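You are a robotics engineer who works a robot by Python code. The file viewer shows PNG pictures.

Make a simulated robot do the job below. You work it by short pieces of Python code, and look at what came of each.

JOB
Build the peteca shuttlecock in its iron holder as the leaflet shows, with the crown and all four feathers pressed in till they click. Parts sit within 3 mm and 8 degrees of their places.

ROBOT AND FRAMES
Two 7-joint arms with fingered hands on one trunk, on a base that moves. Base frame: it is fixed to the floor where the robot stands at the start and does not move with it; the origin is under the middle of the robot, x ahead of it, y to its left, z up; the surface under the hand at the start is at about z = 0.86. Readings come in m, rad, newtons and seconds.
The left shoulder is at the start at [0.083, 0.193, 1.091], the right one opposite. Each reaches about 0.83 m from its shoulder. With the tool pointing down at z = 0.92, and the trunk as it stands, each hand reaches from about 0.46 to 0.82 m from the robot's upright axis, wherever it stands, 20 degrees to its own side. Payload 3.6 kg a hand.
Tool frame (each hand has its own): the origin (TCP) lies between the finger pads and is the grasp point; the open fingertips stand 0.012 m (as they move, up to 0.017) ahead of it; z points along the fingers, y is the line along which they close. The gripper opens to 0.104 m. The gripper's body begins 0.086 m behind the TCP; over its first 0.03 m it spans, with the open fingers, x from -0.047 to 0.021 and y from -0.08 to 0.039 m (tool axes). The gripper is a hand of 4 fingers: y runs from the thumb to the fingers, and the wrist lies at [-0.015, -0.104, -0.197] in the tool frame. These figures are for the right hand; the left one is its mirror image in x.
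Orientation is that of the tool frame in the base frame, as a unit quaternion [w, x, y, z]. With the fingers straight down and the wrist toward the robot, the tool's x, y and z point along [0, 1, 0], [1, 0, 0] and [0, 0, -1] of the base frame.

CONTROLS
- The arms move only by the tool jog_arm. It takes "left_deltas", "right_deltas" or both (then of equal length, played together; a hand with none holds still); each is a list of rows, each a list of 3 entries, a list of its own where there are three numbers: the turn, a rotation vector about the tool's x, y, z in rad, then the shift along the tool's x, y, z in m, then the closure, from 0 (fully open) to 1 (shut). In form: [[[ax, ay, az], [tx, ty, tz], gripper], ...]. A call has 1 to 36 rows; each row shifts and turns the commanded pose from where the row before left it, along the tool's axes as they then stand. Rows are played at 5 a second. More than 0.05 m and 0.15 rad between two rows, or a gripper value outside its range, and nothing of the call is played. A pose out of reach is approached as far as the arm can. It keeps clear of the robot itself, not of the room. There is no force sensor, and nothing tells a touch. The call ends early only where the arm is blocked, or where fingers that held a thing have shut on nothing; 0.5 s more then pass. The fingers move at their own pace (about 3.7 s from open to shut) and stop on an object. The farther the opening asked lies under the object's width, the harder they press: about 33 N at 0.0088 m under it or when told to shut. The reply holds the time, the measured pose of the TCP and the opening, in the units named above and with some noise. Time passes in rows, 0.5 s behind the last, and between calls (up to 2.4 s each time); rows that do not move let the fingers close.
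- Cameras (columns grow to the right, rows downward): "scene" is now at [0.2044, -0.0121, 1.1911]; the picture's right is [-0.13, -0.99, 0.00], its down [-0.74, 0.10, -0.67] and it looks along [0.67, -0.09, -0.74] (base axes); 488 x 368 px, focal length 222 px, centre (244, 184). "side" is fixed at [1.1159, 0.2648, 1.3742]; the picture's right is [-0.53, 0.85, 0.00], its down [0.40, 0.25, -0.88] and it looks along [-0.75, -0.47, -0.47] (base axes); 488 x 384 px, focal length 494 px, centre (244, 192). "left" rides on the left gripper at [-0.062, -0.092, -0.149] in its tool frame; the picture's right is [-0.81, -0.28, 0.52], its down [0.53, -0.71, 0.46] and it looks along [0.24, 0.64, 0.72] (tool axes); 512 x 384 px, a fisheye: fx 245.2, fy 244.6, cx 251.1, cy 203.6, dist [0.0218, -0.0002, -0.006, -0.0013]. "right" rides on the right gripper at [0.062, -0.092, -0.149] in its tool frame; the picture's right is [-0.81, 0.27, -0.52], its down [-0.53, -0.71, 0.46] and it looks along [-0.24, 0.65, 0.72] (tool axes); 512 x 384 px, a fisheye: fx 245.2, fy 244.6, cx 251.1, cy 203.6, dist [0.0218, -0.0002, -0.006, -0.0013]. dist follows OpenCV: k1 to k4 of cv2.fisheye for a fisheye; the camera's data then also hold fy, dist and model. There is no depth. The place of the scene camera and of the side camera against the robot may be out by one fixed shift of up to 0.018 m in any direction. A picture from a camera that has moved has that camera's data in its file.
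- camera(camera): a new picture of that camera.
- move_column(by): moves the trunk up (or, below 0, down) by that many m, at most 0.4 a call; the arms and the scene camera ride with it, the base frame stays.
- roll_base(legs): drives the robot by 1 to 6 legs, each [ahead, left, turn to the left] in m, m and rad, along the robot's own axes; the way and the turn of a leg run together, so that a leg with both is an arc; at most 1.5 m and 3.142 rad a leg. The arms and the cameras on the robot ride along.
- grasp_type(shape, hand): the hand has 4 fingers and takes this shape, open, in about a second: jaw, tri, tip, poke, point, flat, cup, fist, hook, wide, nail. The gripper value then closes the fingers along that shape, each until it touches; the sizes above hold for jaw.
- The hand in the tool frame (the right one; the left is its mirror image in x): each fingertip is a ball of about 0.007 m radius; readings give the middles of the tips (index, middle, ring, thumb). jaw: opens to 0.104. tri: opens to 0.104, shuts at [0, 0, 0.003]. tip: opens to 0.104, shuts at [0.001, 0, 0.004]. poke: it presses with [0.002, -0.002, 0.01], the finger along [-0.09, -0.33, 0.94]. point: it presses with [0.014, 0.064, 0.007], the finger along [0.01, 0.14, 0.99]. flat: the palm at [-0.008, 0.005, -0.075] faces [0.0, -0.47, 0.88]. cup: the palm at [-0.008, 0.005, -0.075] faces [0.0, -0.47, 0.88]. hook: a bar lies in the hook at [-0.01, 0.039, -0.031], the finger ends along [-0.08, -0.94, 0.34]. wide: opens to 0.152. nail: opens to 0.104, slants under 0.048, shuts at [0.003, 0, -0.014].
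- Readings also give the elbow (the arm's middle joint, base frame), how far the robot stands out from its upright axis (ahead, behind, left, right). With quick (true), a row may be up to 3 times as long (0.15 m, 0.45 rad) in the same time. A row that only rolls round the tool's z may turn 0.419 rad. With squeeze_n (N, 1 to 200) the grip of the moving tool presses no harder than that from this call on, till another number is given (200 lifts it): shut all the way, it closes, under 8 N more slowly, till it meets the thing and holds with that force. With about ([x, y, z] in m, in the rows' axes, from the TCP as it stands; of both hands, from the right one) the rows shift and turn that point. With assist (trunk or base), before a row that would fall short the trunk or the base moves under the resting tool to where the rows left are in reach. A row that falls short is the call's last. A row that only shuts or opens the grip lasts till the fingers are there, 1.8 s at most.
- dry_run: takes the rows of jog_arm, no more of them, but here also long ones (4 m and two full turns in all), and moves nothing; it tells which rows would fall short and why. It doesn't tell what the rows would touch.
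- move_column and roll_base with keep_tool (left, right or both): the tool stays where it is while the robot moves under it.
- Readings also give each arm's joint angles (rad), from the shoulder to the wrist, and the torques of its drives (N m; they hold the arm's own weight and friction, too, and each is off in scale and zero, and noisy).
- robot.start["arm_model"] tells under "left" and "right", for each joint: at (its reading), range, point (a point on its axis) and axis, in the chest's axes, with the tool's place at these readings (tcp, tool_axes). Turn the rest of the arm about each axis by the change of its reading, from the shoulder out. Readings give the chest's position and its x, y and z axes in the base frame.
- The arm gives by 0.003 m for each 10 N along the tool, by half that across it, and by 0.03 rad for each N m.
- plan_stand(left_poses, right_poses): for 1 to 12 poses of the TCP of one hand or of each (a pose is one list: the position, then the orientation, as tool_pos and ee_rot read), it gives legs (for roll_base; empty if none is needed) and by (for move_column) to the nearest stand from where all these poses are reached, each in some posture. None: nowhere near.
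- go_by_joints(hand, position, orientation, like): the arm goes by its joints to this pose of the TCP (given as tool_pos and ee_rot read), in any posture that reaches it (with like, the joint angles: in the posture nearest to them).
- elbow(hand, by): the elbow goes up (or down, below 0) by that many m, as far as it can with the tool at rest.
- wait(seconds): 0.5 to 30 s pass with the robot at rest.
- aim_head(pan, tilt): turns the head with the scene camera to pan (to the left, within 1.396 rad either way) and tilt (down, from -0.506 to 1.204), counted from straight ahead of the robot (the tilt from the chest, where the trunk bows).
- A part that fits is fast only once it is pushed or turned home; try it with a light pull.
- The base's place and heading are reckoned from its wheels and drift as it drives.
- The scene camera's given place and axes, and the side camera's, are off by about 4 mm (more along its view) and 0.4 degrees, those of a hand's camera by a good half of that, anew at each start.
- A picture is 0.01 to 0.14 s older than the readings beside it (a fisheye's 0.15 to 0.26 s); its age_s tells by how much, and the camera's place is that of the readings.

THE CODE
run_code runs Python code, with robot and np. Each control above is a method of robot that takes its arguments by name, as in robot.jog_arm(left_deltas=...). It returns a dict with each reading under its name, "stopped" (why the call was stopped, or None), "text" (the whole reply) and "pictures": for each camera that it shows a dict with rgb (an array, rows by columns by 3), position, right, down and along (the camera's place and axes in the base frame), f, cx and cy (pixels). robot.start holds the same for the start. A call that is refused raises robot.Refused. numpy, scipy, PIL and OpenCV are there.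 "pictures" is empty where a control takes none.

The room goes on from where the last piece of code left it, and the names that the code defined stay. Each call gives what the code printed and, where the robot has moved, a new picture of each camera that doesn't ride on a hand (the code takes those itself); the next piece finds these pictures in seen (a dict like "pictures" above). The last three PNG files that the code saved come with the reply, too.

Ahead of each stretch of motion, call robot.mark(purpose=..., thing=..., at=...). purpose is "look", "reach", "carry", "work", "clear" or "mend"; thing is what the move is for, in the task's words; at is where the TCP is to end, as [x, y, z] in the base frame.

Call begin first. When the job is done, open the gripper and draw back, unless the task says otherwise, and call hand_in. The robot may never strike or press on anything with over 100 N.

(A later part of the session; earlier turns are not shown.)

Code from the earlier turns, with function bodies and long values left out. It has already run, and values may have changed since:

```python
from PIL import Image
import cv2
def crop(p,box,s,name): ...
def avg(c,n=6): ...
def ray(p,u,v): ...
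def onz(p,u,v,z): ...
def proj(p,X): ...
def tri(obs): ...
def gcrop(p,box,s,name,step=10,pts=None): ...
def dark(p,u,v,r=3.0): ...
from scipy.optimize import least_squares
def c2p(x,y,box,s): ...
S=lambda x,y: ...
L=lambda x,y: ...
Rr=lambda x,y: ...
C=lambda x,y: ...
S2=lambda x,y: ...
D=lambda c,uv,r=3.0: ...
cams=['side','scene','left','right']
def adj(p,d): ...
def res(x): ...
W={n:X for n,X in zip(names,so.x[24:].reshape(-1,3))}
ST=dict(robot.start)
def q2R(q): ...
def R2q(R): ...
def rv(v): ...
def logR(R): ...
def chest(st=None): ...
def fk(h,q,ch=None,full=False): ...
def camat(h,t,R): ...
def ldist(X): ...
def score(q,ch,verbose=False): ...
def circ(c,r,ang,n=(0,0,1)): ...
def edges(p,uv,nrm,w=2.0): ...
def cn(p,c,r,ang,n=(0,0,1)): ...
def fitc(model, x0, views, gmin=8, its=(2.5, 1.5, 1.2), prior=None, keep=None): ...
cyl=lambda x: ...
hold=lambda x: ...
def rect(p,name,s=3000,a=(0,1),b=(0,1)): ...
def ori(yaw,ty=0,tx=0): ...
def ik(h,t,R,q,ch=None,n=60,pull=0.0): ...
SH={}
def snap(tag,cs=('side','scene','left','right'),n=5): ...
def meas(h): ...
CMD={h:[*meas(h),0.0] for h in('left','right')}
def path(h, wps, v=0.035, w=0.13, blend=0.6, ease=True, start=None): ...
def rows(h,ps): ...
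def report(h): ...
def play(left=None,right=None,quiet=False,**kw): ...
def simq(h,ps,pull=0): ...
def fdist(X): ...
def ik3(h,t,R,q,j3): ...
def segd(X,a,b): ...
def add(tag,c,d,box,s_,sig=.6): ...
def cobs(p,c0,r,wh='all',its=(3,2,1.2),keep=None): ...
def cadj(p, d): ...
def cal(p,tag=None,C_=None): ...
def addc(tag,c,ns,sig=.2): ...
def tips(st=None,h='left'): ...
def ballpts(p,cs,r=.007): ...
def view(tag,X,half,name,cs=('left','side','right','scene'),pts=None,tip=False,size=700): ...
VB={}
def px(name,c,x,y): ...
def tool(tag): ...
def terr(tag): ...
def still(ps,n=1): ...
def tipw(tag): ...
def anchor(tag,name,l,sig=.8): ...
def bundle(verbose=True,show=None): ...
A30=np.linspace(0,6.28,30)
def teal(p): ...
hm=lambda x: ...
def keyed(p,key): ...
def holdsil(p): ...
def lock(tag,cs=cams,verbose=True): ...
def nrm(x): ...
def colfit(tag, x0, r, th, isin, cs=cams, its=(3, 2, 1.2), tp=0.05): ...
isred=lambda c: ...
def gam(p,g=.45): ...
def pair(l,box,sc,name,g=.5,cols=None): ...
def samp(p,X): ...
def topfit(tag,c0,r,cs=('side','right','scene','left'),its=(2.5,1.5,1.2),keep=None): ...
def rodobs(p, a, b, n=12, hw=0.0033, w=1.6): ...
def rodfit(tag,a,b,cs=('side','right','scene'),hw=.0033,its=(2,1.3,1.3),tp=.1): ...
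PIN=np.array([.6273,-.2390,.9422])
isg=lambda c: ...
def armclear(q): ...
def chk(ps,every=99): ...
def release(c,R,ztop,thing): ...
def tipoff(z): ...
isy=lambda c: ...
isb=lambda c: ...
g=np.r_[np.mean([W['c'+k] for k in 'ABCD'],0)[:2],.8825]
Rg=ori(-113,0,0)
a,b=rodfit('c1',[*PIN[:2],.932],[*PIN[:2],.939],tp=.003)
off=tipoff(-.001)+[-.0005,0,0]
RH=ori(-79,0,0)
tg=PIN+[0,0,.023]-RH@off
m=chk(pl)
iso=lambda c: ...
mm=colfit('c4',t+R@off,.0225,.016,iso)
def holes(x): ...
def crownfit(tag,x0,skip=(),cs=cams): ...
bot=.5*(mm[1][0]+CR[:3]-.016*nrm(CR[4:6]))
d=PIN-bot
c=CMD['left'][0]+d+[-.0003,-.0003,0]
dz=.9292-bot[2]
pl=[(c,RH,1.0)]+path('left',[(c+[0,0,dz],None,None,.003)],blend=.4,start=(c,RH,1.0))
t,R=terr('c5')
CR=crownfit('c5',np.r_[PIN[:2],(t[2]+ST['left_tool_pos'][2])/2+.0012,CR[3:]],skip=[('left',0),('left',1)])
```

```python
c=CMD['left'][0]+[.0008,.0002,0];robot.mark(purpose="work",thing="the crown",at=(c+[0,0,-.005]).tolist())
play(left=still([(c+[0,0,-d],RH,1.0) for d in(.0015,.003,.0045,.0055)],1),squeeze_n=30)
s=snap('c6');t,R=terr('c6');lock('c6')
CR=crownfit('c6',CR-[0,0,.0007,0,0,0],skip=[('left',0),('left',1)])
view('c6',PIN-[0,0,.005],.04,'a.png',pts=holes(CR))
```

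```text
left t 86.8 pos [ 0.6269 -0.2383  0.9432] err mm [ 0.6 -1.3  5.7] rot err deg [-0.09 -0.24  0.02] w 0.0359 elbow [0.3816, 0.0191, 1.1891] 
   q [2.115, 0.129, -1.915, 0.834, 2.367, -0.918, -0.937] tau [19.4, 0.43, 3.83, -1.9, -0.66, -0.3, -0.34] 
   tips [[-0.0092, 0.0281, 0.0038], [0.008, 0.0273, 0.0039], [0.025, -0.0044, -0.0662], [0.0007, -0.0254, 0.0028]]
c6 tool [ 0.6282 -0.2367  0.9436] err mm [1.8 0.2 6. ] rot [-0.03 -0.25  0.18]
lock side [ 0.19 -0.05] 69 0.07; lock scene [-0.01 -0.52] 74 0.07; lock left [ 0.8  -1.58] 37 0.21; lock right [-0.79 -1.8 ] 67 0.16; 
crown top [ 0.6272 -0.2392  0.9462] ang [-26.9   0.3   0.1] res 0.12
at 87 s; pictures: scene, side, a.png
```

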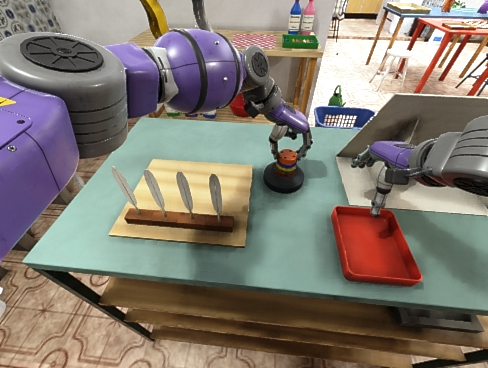

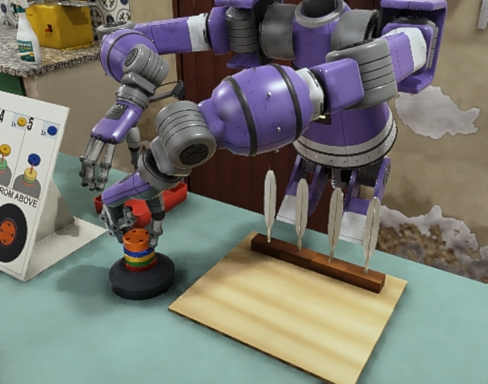

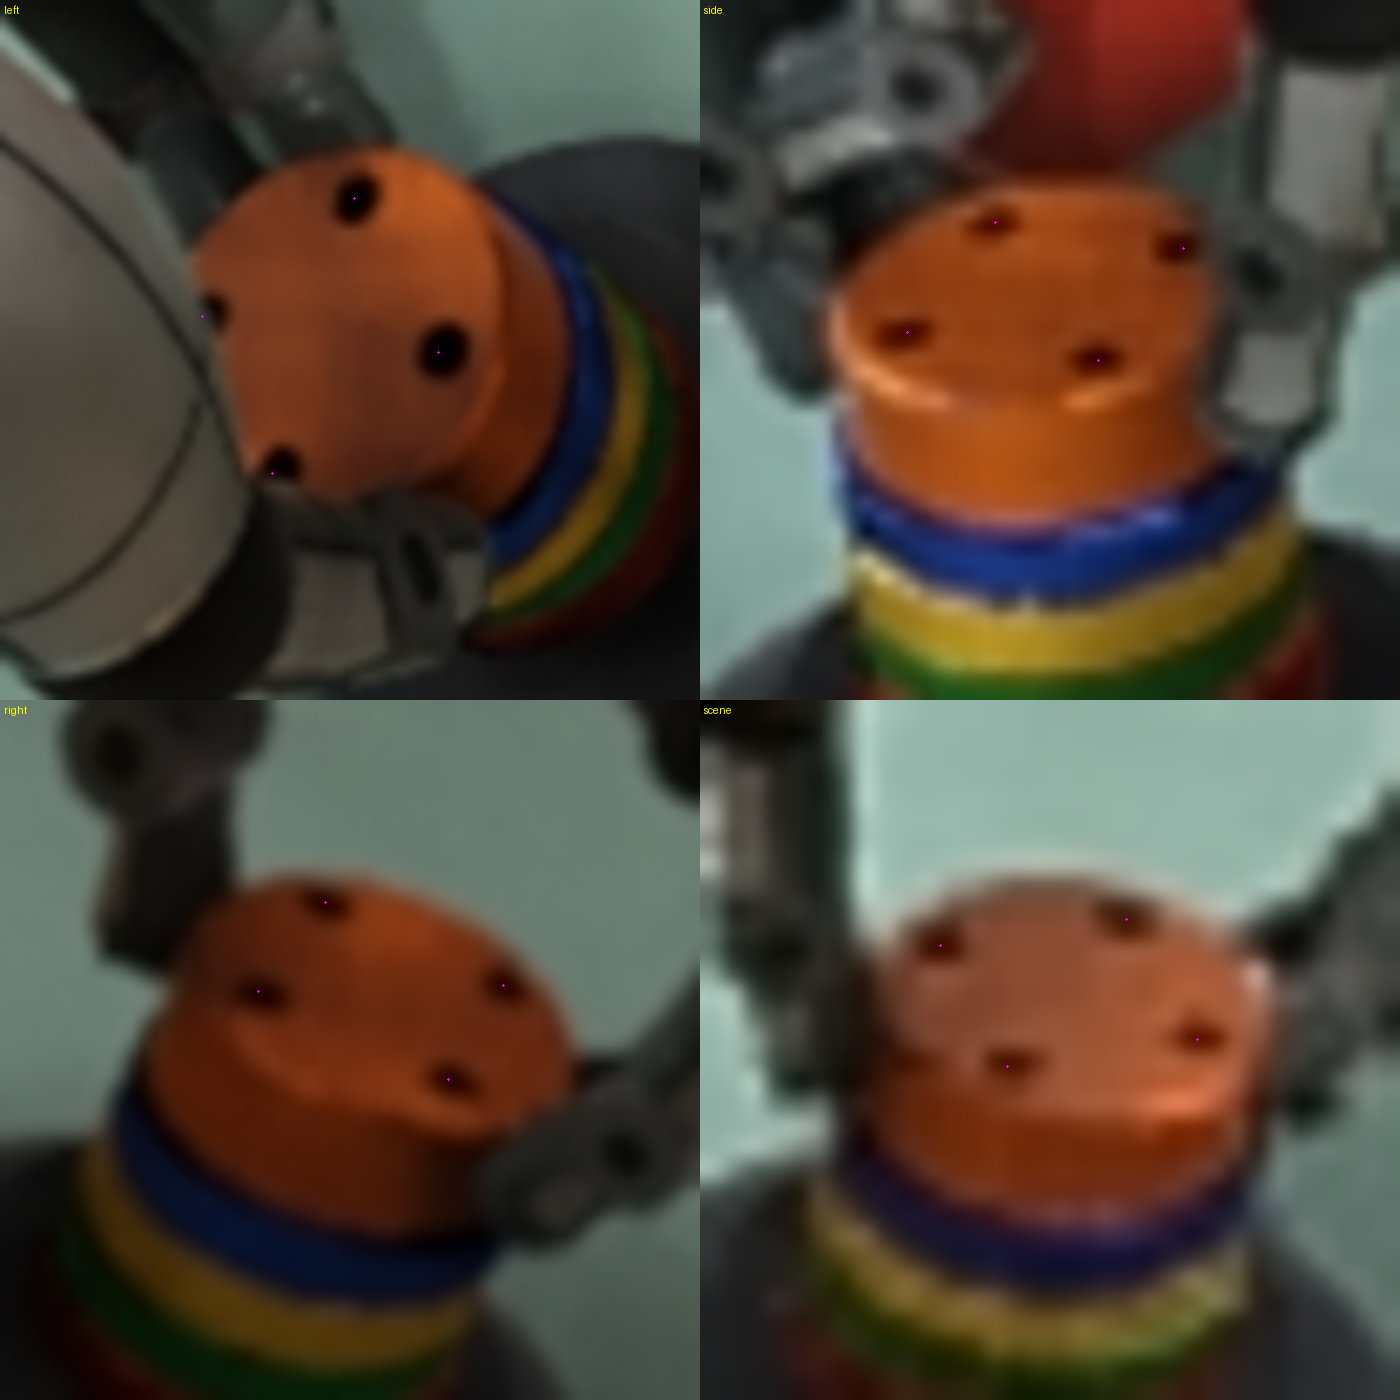

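```python
c=CMD['left'][0].copy()
play(left=still([(np.r_[c[:2],z],RH,1.0) for z in(.9405,.9435,.946,.9475)],2))
s=snap('c7');t,R=terr('c7');lock('c7')
CR2=crownfit('c7',CR+[0,0,.003,0,0,0],skip=[('left',0),('left',1)])
pair([SH['c6']['right'],SH['c7']['right']],(122,85,192,165),8,'a.png',.6)
pair([SH['c6']['side'],SH['c7']['side']],(107,215,172,285),9,'b.png',.6)
```

```text
left t 88.1 pos [ 0.6273 -0.2369  0.949 ] err mm [1.  0.1 1.5] rot err deg [ 0.24 -0.09  0.02] w 0.0352 elbow [0.381, 0.0198, 1.1946] 
   q [2.122, 0.133, -1.911, 0.84, 2.36, -0.93, -0.93] tau [29.8, 0.49, 6.6, -2.88, 0.69, 0.28, -0.13] 
   tips [[-0.0092, 0.0281, 0.0038], [0.008, 0.0273, 0.0039], [0.025, -0.0044, -0.0662], [0.0007, -0.0254, 0.0028]]
c7 tool [ 0.6265 -0.2359  0.9472] err mm [ 0.1  1.1 -0.3] rot [ 0.29  0.01 -0.05]
lock side [ 0.16 -0.07] 72 0.07; lock scene [ 0.03 -0.39] 74 0.07; lock left [ 0.06 -0.82] 38 0.22; lock right [-0.07 -2.21] 68 0.26; 
crown top [ 0.627  -0.2383  0.9485] ang [-28.7   0.3  -0.3] res 0.17
at 88 s; pictures: scene, side, a.png, b.png
```

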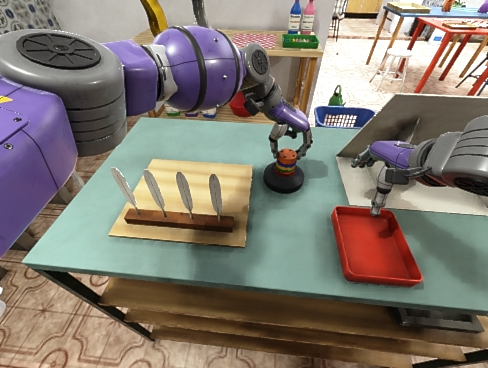

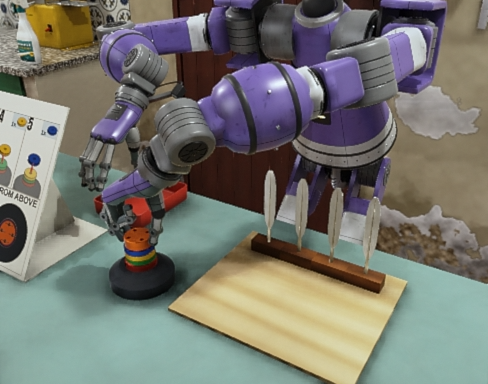

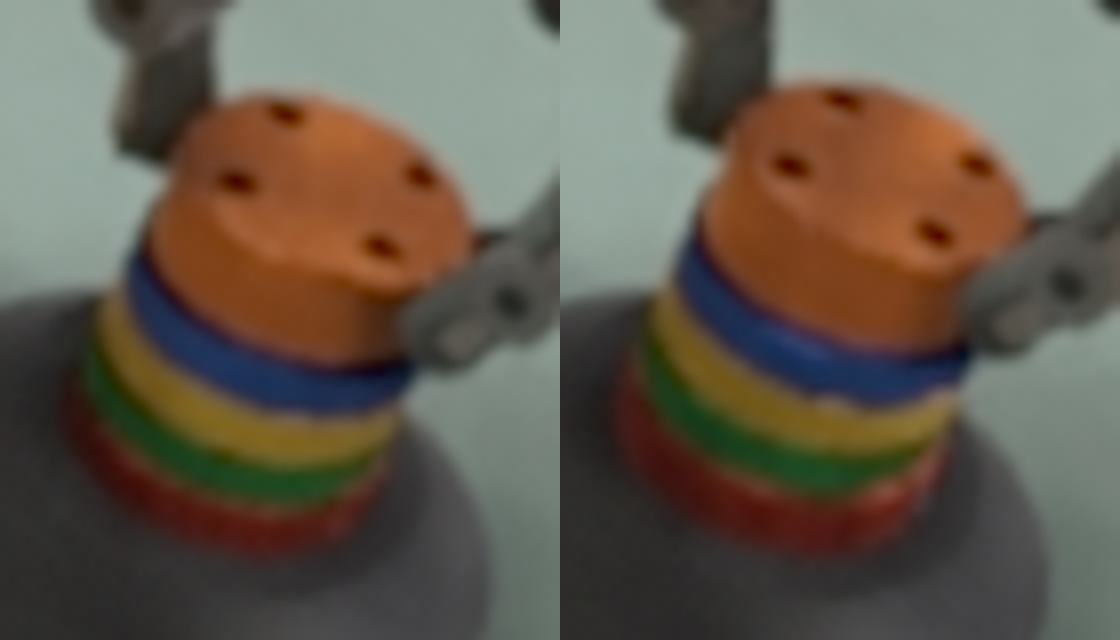

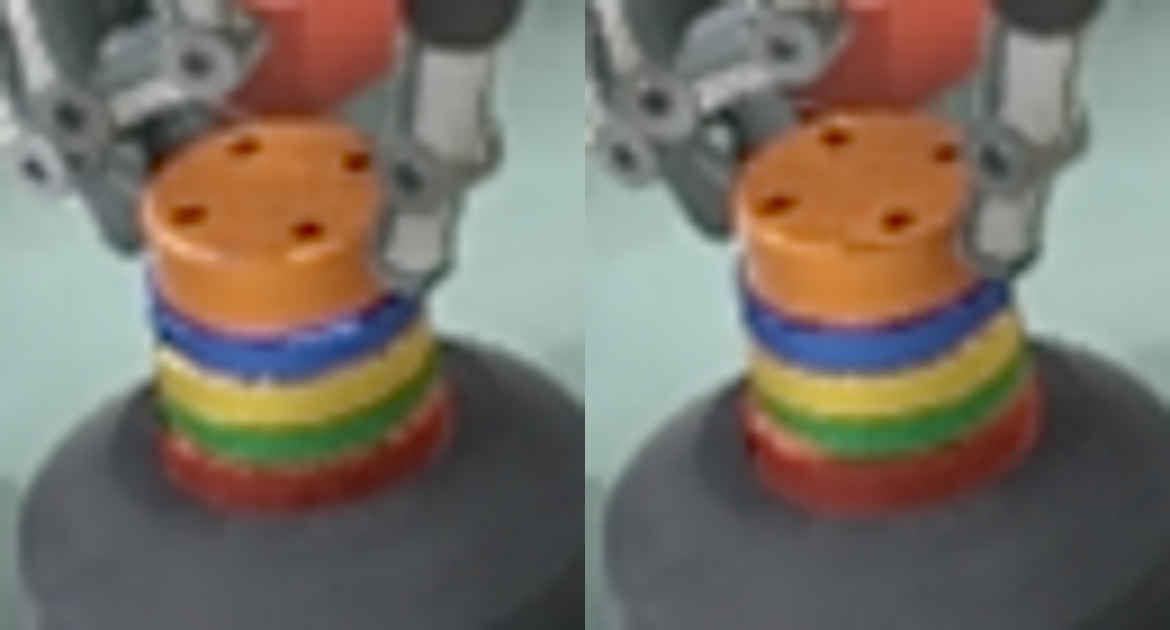

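```python
c=CMD['left'][0].copy();c[2]=.9432;c[1]-=.0003
robot.mark(purpose="clear",thing="the crown",at=[c[0],c[1],.99])
rel=[(c+[0,0,.0015],RH,1.0),(c,RH,1.0),(c,RH,1.0),(c,RH,.58),(c+[0,0,.001],RH,.5),(c+[0,0,.004],RH,.45)]
play(left=rel+path('left',[([c[0],c[1],.99],None,.4,.02)],start=rel[-1],blend=.3),quiet=True)
s=snap('c8',n=8);lock('c8')
CR=crownfit('c8',[.627,-.2385,.9462,np.radians(-28.5),0,0],cs=('side','right','scene'))
def frect(p,b,tp,yaw,s=5000):
    ax=(tp-b)/np.linalg.norm(tp-b);wv=np.array([-np.sin(yaw),np.cos(yaw),0]);Hh,Ww=np.meshgrid(np.arange(.15,-.005,-1/s),np.arange(-.02,.02,1/s),indexing='ij')
    uv=proj(p,(b+Hh[...,None]*ax+Ww[...,None]*wv).reshape(-1,3)).reshape(*Hh.shape,2).astype(np.float32)
    return cv2.remap(p['rgb'],uv[...,0],uv[...,1],cv2.INTER_CUBIC)
Image.fromarray(np.hstack([frect(cal(SH[a][b],a),W[f'f{i}b'],W[f'f{i}t'],0) for a,b in[('s0','scene'),('c8','side')] for i in(1,2,3,4)])).save('a.png')
pair([SH['s0']['left']],(365,270,512,384),9,'b.png',1)
```

```text
lock side [ 0.17 -0.03] 71 0.06; lock scene [-0.05 -0.45] 74 0.06; lock left [1.12 1.36] 35 0.1; lock right [-0.24 -2.27] 68 0.25; 
crown top [ 0.6269 -0.2385  0.9465] ang [-25.2  -0.8  -1.2] res 0.12
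at 91 s; pictures: scene, side, a.png, b.png
```

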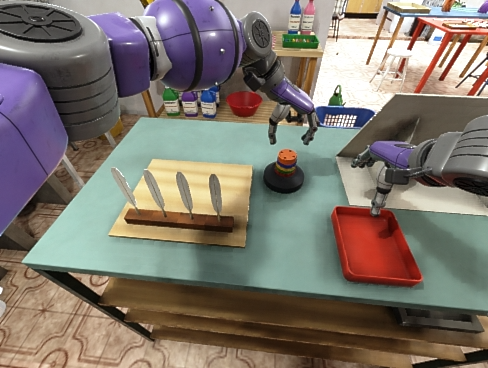

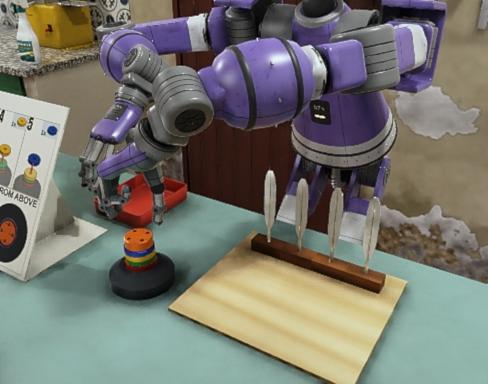

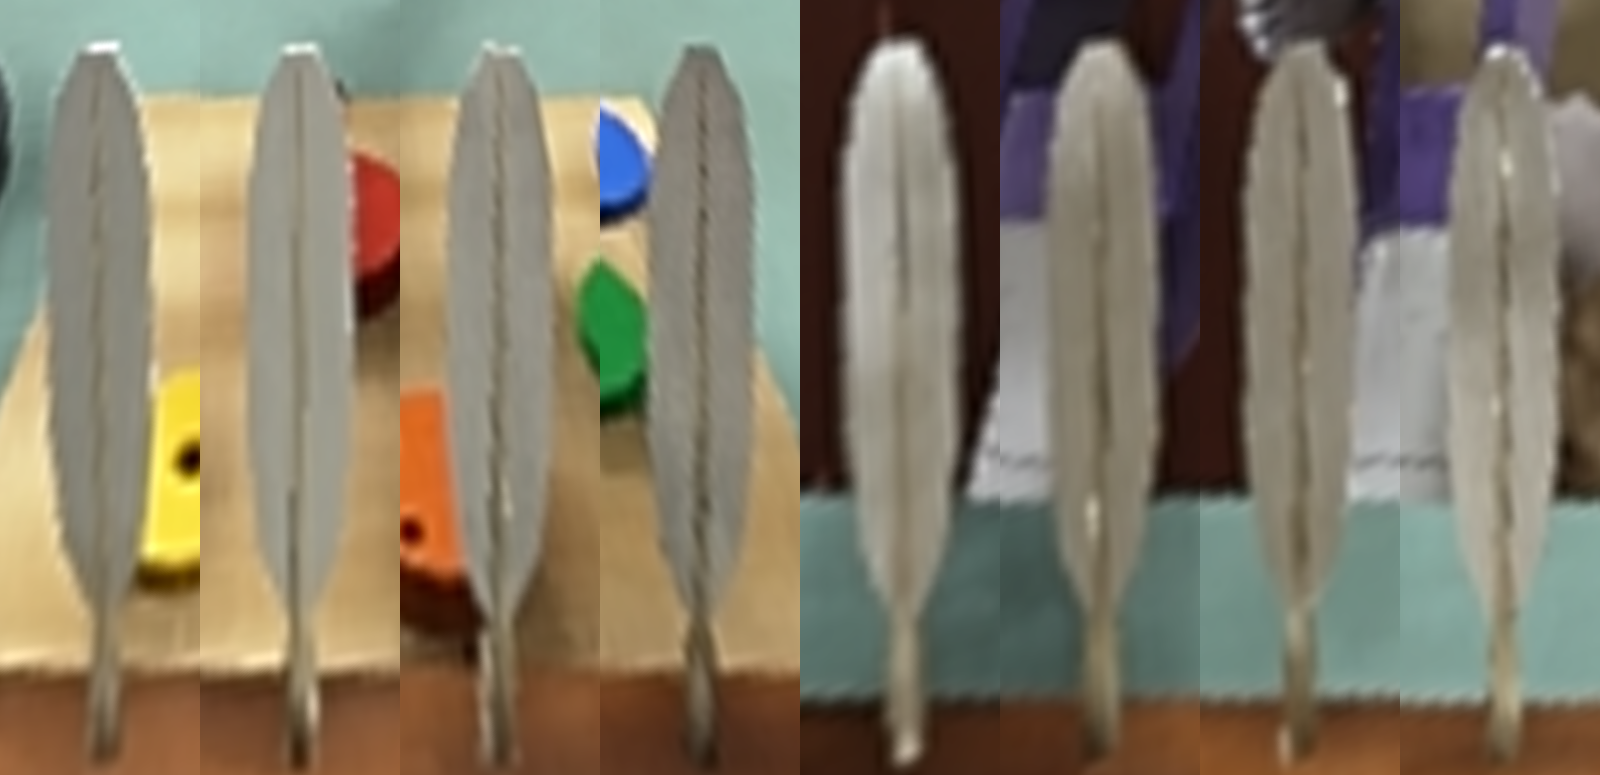

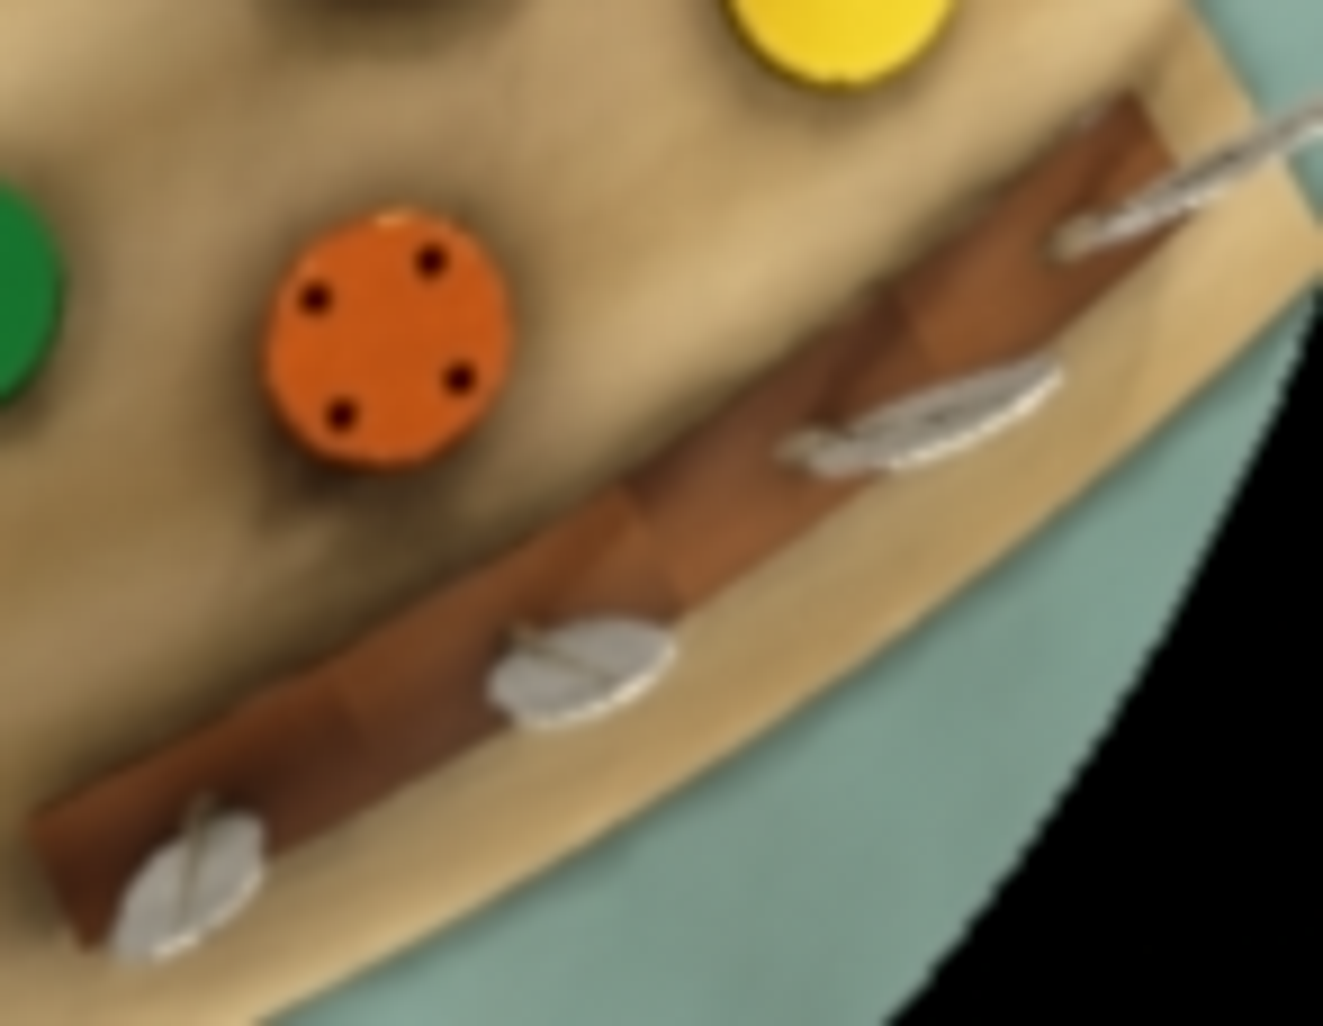

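```python
FT={i:W[f'f{i}t'].copy() for i in(1,2,3,4)};print(FT,{i:W[f'f{i}b'] for i in(1,2,3,4)})
f=FT[1];robot.mark(purpose="reach",thing="the first feather",at=(f-[0,0,.011]).tolist())
r=robot.grasp_type(shape='tip',hand='left');ST.update(r);CMD['left'][2]=0.0;report('left')
Rf=ori(0);c=CMD['left'][0]
pl=path('left',[(c+[-.01,.01,.05],None,.1,.03),(f+[.02,-.012,.055],ori(-5),.68,.035),(f+[0,.001,.035],Rf,.72,.02),(f+[0,.001,.014],None,.72,.012)]);chk(pl)
print(min(armclear(q) for q,e,p in simq('left',pl)))
play(left=still(pl,2))
s=snap('f1a');t,R=terr('f1a')
view('f1a',f,.05,'a.png',cs=('left','side','scene'),tip=True,pts=np.linspace(f,W['f1b'],15))
```

```text
{1: array([ 0.4515, -0.0922,  1.0298]), 2: array([ 0.4514, -0.0329,  1.0295]), 3: array([0.4509, 0.0272, 1.0294]), 4: array([0.4495, 0.0866, 1.0302])} {1: array([ 0.4517, -0.0938,  0.8879]), 2: array([ 0.4513, -0.0325,  0.8884]), 3: array([0.4509, 0.0279, 0.8883]), 4: array([0.4502, 0.0874, 0.8892])}
left t 92.2 pos [ 0.628  -0.2368  0.9911] err mm [1.7 0.5 1.1] rot err deg [ 0.24 -0.09  0.02] w 0.0944 elbow [0.3802, 0.0236, 1.2134] 
   q [2.183, 0.14, -1.868, 0.845, 2.34, -1.0, -0.885] tau [28.66, 1.5, 6.65, -2.66, 0.6, 0.33, -0.14] 
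   tips [[-0.0001, 0.0566, 0.0027], [0.0091, -0.0035, -0.0446], [0.0247, -0.0064, -0.056], [0.0, -0.0595, 0.0011]]
18 rows; rack feathers: hand 0.042 cam 0.158 arm 0.121 leaf 0.100 [ 2.93  0.6  -2.3   2.31  1.3  -1.    1.72] every row is in reach
0.12146736329798963
left t 96.6 pos [ 0.4504 -0.0935  1.0419] err mm [-1.1 -2.3 -1.9] rot err deg [ 0.16 -0.16 -0.16] w 0.0288 elbow [0.2791, 0.1918, 1.319] 
   q [2.674, 0.721, -2.025, 2.311, 1.23, -1.243, 1.644] tau [17.58, -1.64, 6.81, -3.38, -0.89, -0.08, -0.12] 
   tips [[0.0001, 0.0206, 0.0037], [0.0084, -0.0043, -0.0476], [0.0261, -0.0064, -0.0549], [0.0003, -0.0229, 0.0029]]
f1a tool [ 0.4505 -0.0921  1.041 ] err mm [-1.  -0.9 -2.8] rot [ 0.14 -0.21 -0.16]
at 97 s; pictures: scene, side, a.png
```

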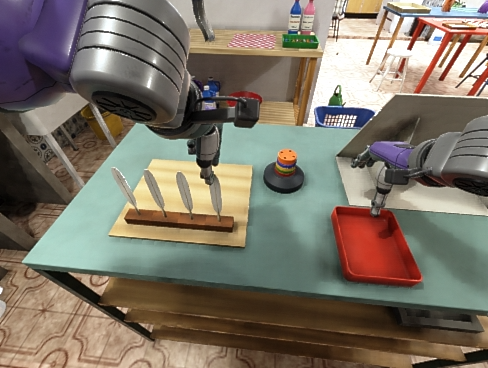

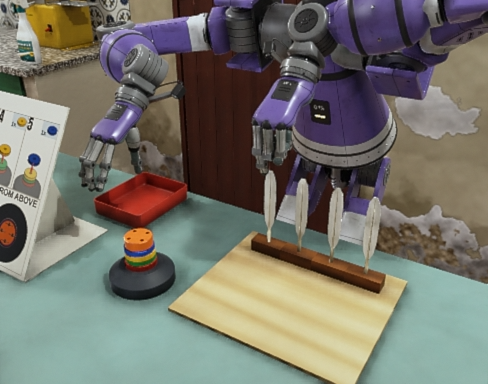

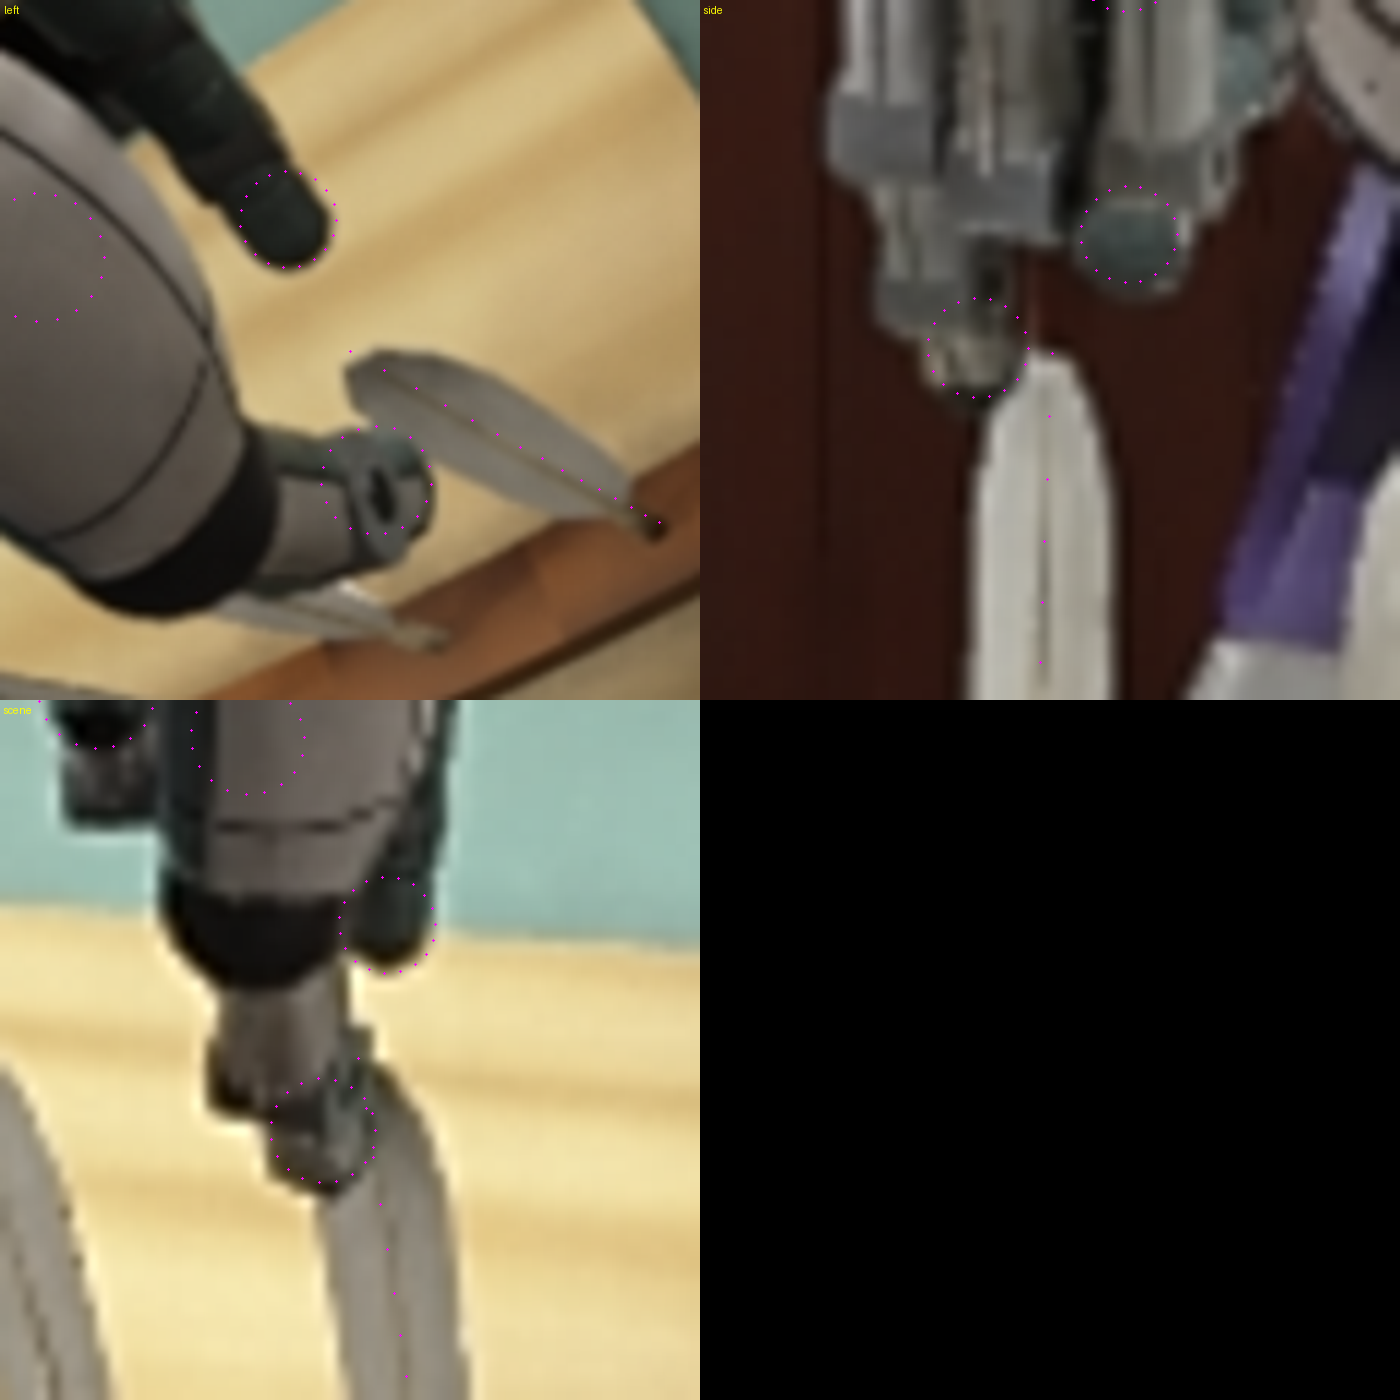

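```python
X=onz(cal(SH['f1a']['left']),*px('a.png','left',358,360),f[2]);print(X,R.T@(X-t))
c=CMD['left'][0]+[.0008,0,0];c[2]=1.0188
play(left=path('left',[(c,None,.8,.01)],blend=.4)+[(c,Rf,.86),(c,Rf,1.0),(c,Rf,1.0)],squeeze_n=18)
s=snap('f1b');t,R=terr('f1b')
view('f1b',f-[0,0,.015],.05,'a.png',cs=('left','side','scene'),tip=True,pts=np.linspace(f,W['f1b'],15))
```

```text
[ 0.4496 -0.0929  1.0298] [-0.0008 -0.0009  0.0112]
left t 100.0 pos [ 0.4526 -0.092   1.0186] err mm [ 0.3 -0.8 -0.2] rot err deg [ 0.32 -0.16 -0.16] w 0.0 elbow [0.2896, 0.1931, 1.2964] 
   q [2.595, 0.724, -2.019, 2.316, 1.147, -1.255, 1.672] tau [18.14, -1.1, 6.93, -2.72, -0.76, -0.16, -0.12] 
   tips [[-0.003, 0.0032, 0.0045], [0.0092, -0.0045, -0.0533], [0.0253, -0.0068, -0.0624], [-0.0006, -0.0066, 0.0022]]
f1b tool [ 0.4534 -0.091   1.0191] err mm [1.1 0.2 0.3] rot [ 0.06 -0.27 -0.11]
at 100 s; pictures: scene, side, a.png
```

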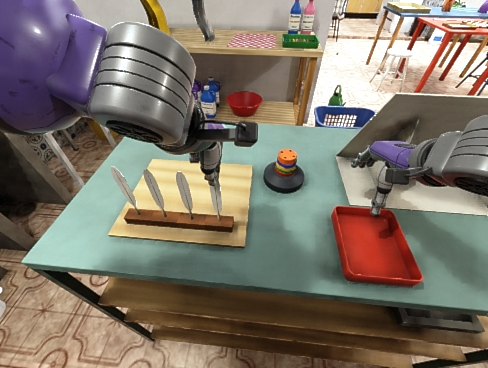

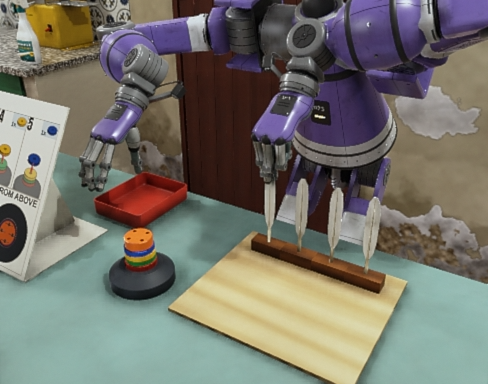

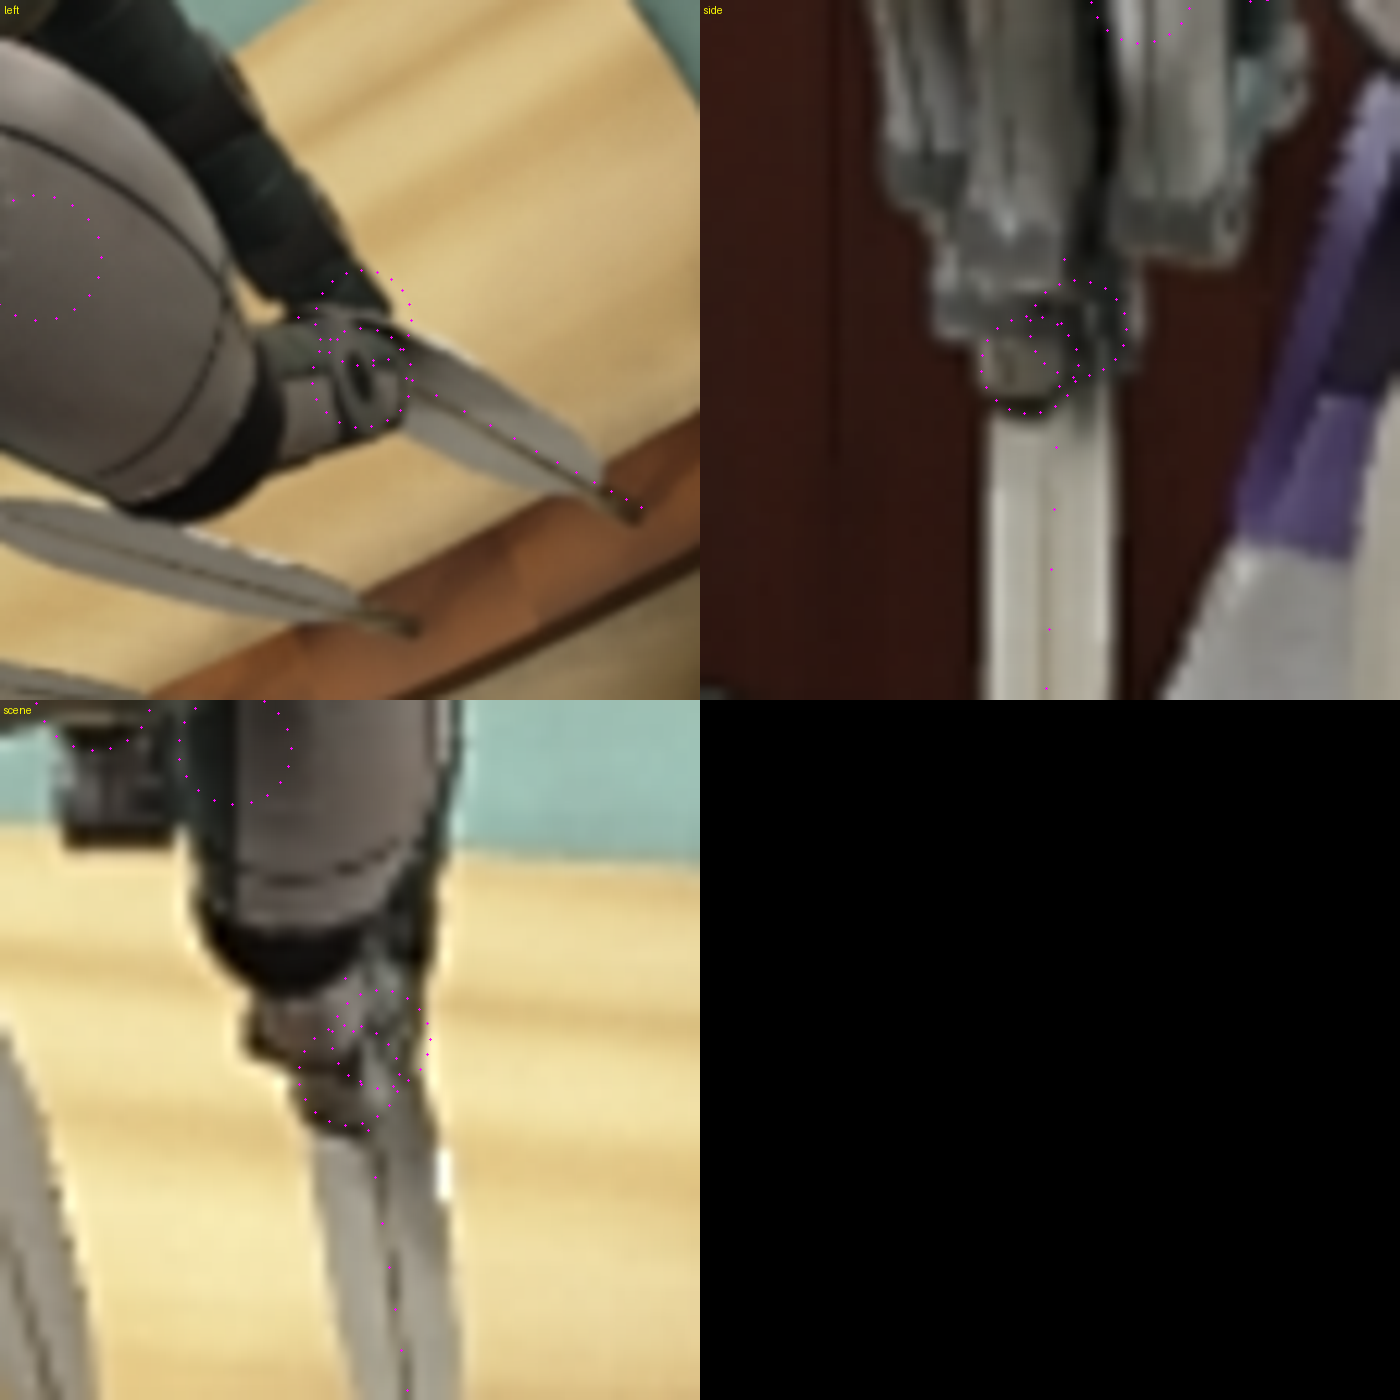

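```python
HO=holes(CR);print(HO)
robot.mark(purpose="carry",thing="the first feather",at=(HO[2]+[0,0,.135]).tolist())
c=CMD['left'][0]
play(left=still(path('left',[(c+[0,0,.02],None,None,.007),(c+[0,0,.06],None,None,.016)],blend=.5),2))
s=snap('f1c');t,R=terr('f1c')
view('f1c',t-[0,0,.07],.1,'a.png',cs=('left','side','scene'),pts=np.linspace(t,t-[0,0,.15],16))
```

```text
[[ 0.6415 -0.2454  0.9466]
 [ 0.6337 -0.224   0.9469]
 [ 0.6123 -0.2317  0.9464]
 [ 0.62   -0.2531  0.9461]]
left t 102.1 pos [ 0.4526 -0.0894  1.0779] err mm [ 0.3  1.8 -0.9] rot err deg [ 0.16 -0.16 -0.24] w 0.0 elbow [0.2738, 0.1981, 1.3122] 
   q [2.662, 0.757, -1.878, 2.269, 1.333, -1.335, 1.536] tau [18.01, -1.25, 6.99, -3.44, -0.93, -0.04, -0.1] 
   tips [[-0.003, 0.0032, 0.0045], [0.0089, -0.0029, -0.0582], [0.0246, -0.0036, -0.0652], [-0.0006, -0.0066, 0.0022]]
f1c tool [ 0.4526 -0.0894  1.0783] err mm [ 0.3  1.8 -0.5] rot [ 0.23 -0.22 -0.13]
at 102 s; pictures: scene, side, a.png
```

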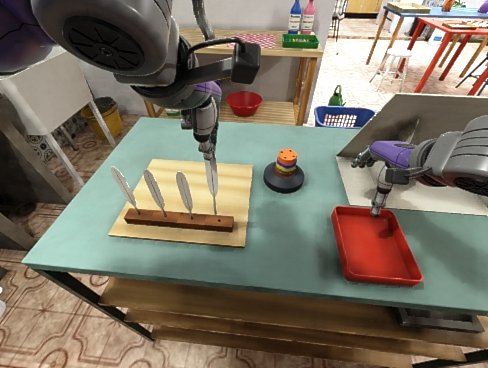

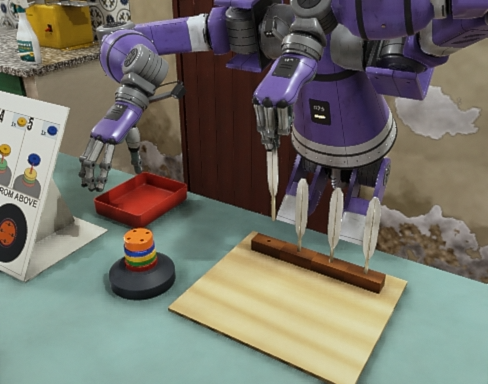

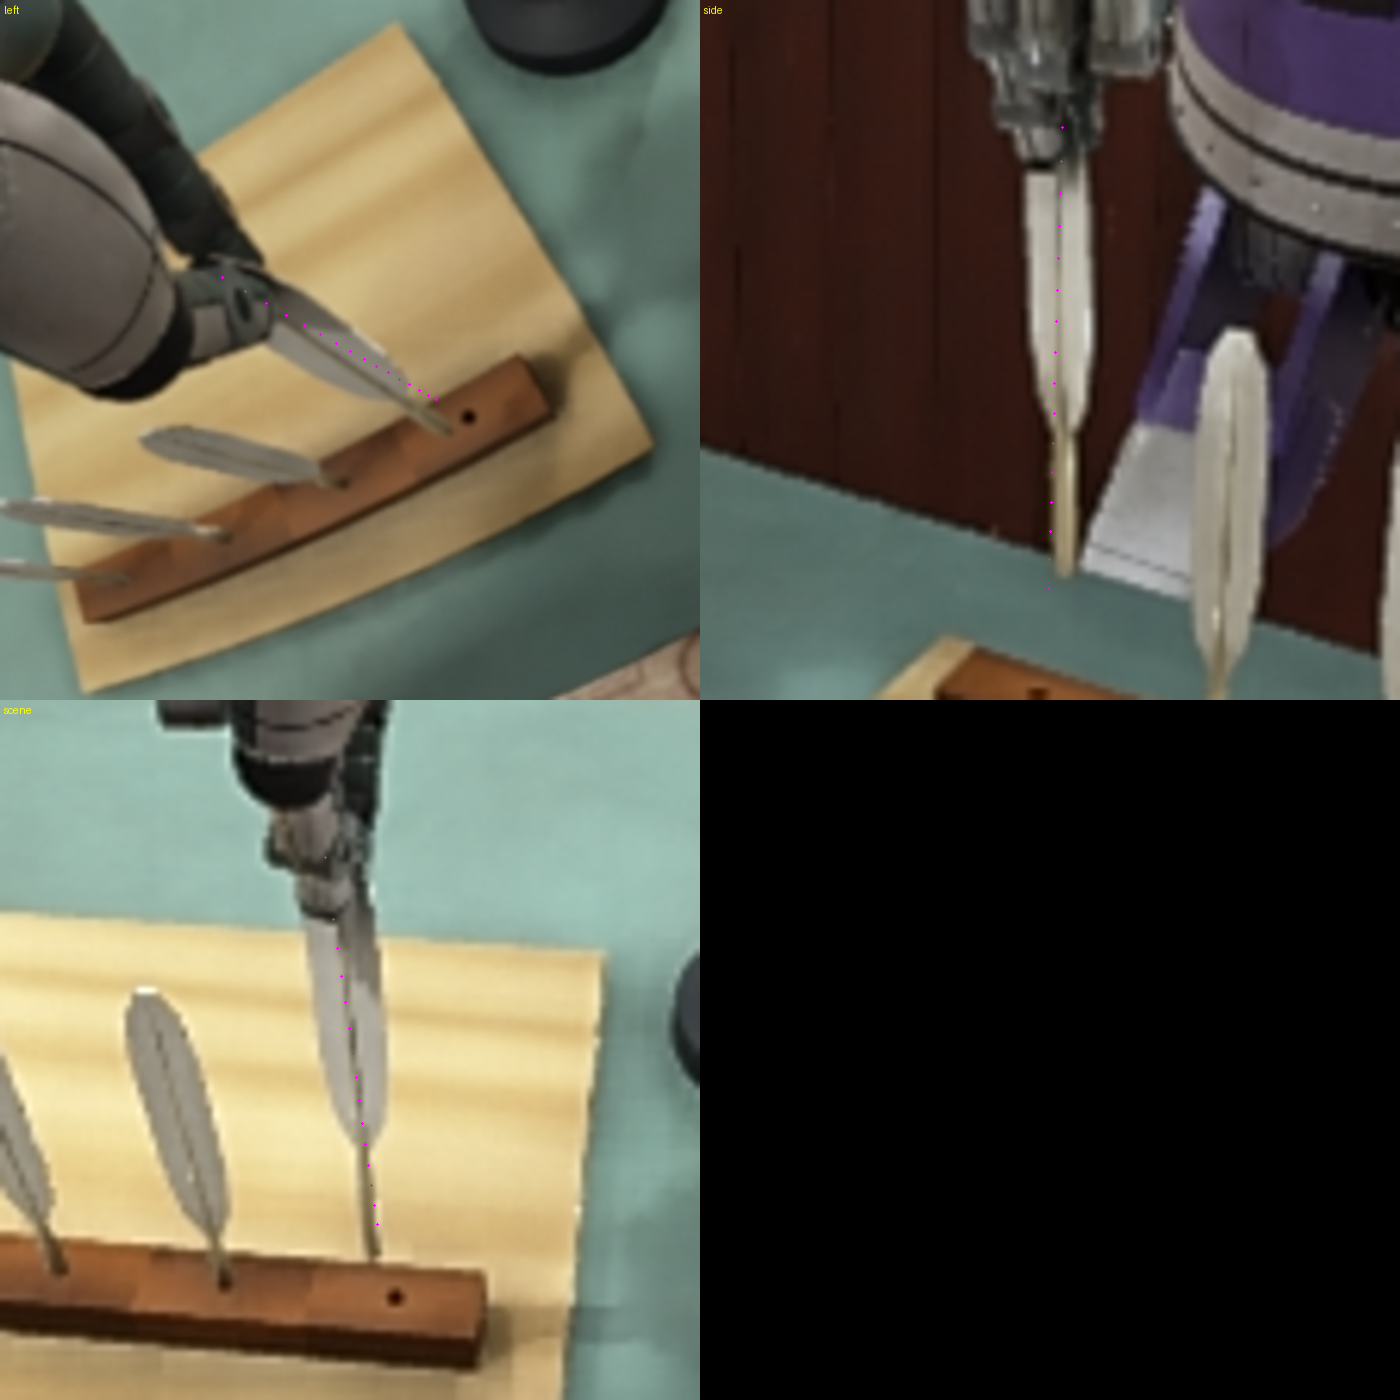

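```python
Xt,e=tri([(cal(SH['f1c'][c],'f1c'),*px('a.png',c,*xy)) for c,xy in dict(left=(451,433),side=(1064,576),scene=(375,1258)).items()]);print(Xt,e,R.T@(Xt-t))
view('f1c',Xt,.025,'b.png',cs=('left','side'),pts=[Xt],size=600)
# vane profile from the feathers in the rack (distance from the top, half width)
PD=np.array([0,.009,.025,.045,.07,.095,.113]);PW=np.array([.0035,.0078,.0098,.0104,.0102,.0083,.0026])
def fR(x): return rv(np.cross([0,0,1.],nrm(x[3:5]))*1.0)@rv([0,0,x[5]])
FL=.162
def foutline(x,p,ds,side,PW=PW):
    # x: tip pos, tilt x,y, yaw ; ds: distance from the top
    Rf_=fR(x);n,w,a=Rf_.T;C_=x[:3]+(FL-ds)[:,None]*a;v=C_-p['position'];l=np.cross(v,a);l/=np.linalg.norm(l,axis=1)[:,None];l*=np.sign(l@w)[:,None]
    hw=np.interp(ds,PD,PW);vane=(ds<PD[-1])[:,None]
    return C_+side*np.where(vane,hw[:,None]*w+.0008*np.sign(l@n)[:,None]*n,.0025*l)
def featherfit(tag,x0,cs=cams,dmin=.03,its=(3,2,1.2,1.2),dtip=None,vs=None,verbose=True,ty=.3,mask=None):
    vs=vs or [cal(SH[tag][c],tag) for c in cs];x=np.array(x0,float);ds0=np.r_[np.arange(dmin,.108,.003),np.arange(.119,FL-.004,.002)]
    for w in its:
        M=[]
        for p in vs:
            for sd in(-1,1):
                X=foutline(x,p,ds0,sd);uv=proj(p,X);tt=proj(p,foutline(x,p,ds0+.0005,sd))-uv;tt/=np.linalg.norm(tt,axis=1)[:,None];nr=np.stack([tt[:,1],-tt[:,0]],1)
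                e,g,ok=edges(p,uv,nr,w);ok&=g>5
                if w>1.5: ok&=ds0<.11
                if mask: ok&=mask(p,X)
                if ok.any(): M.append((p,sd,ds0[ok],e[ok],nr[ok]))
        def f(x):
            r=[((proj(p,foutline(x,p,ds,sd))-e)*nr).sum(1) for p,sd,ds,e,nr in M]+[[(x[5]-x0[5])/ty*.3],[(x[2]-x0[2])/.0005*.3]]
            return np.concatenate(r)
        o=least_squares(f,x,loss='cauchy',f_scale=.3,x_scale=[.001]*3+[.01,.01,.1]);x=o.x
    if verbose: print('feather tip',x[:3],'tilt',np.degrees(x[3:5]).round(1),'yaw',np.degrees(x[5]).round(1),'res',np.median(np.abs(o.fun)).round(2),len(o.fun))
    return x
def fview(tag,x,name,cs=('left','side','right','scene'),c0=None,half=.095,extra=None,size=700):
    ds=np.arange(0,FL+1e-6,.003);ims=[];BX={}
    for i,c in enumerate(cs):
        p=cal(SH[tag][c],tag);pts=np.concatenate([foutline(xx,p,ds,sd) for xx in np.atleast_2d(x) for sd in(-1,1)]+([extra] if extra is not None else []))
        view(tag,np.atleast_2d(x)[0,:3]+[0,0,.07] if c0 is None else c0,half,'tmp.bmp',cs=(c,),pts=pts,size=size);ims.append(Image.open('tmp.bmp').copy());BX[c]=VB['tmp.bmp'][c][:2]+(i%2*size,i//2*size)
    o=Image.new('RGB',(size*2,size*((len(ims)+1)//2)))
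    for i,im in enumerate(ims):o.paste(im,(i%2*size,i//2*size))
    o.save(name);VB[name]=BX
grip=t+R@np.array([-.001,-.0017,.0035]);a=(grip-Xt);print(np.linalg.norm(a)+.0145);a/=a[2]
xf=featherfit('f1c',[*Xt,a[0],a[1],-.15],cs=('left','side','scene'))
fview('f1c',xf,'a.png',cs=('left','side','scene'))
for i in(2,3,4):
    featherfit(None,[*(W[f'f{i}t']-[0,0,FL]),0,0,0],vs=[cal(SH[a][b],a) for a,b in[('s0','side'),('s0','scene'),('s0','right'),('s5','left'),('s5','scene')]],dmin=.004)
```

```text
[ 0.4402 -0.0901  0.9261] [array([ 0.7, -1.1]), array([ 0.5, -0.1]), array([-0.4,  0.2])] [-0.0013 -0.013   0.1521]
0.16355683192806034
feather tip [ 0.4392 -0.0902  0.9262] tilt [ 4.2 -0.9] yaw -3.7 res 0.24 236
feather tip [ 0.4508 -0.0326  0.8648] tilt [ 0.2 -0.1] yaw 3.5 res 0.3 476
feather tip [0.4517 0.0285 0.8657] tilt [-0.3 -0.5] yaw 2.3 res 0.28 484
feather tip [0.4514 0.0874 0.8651] tilt [-0.5  0. ] yaw 0.9 res 0.28 454
at 102 s; pictures: b.png, a.png
```

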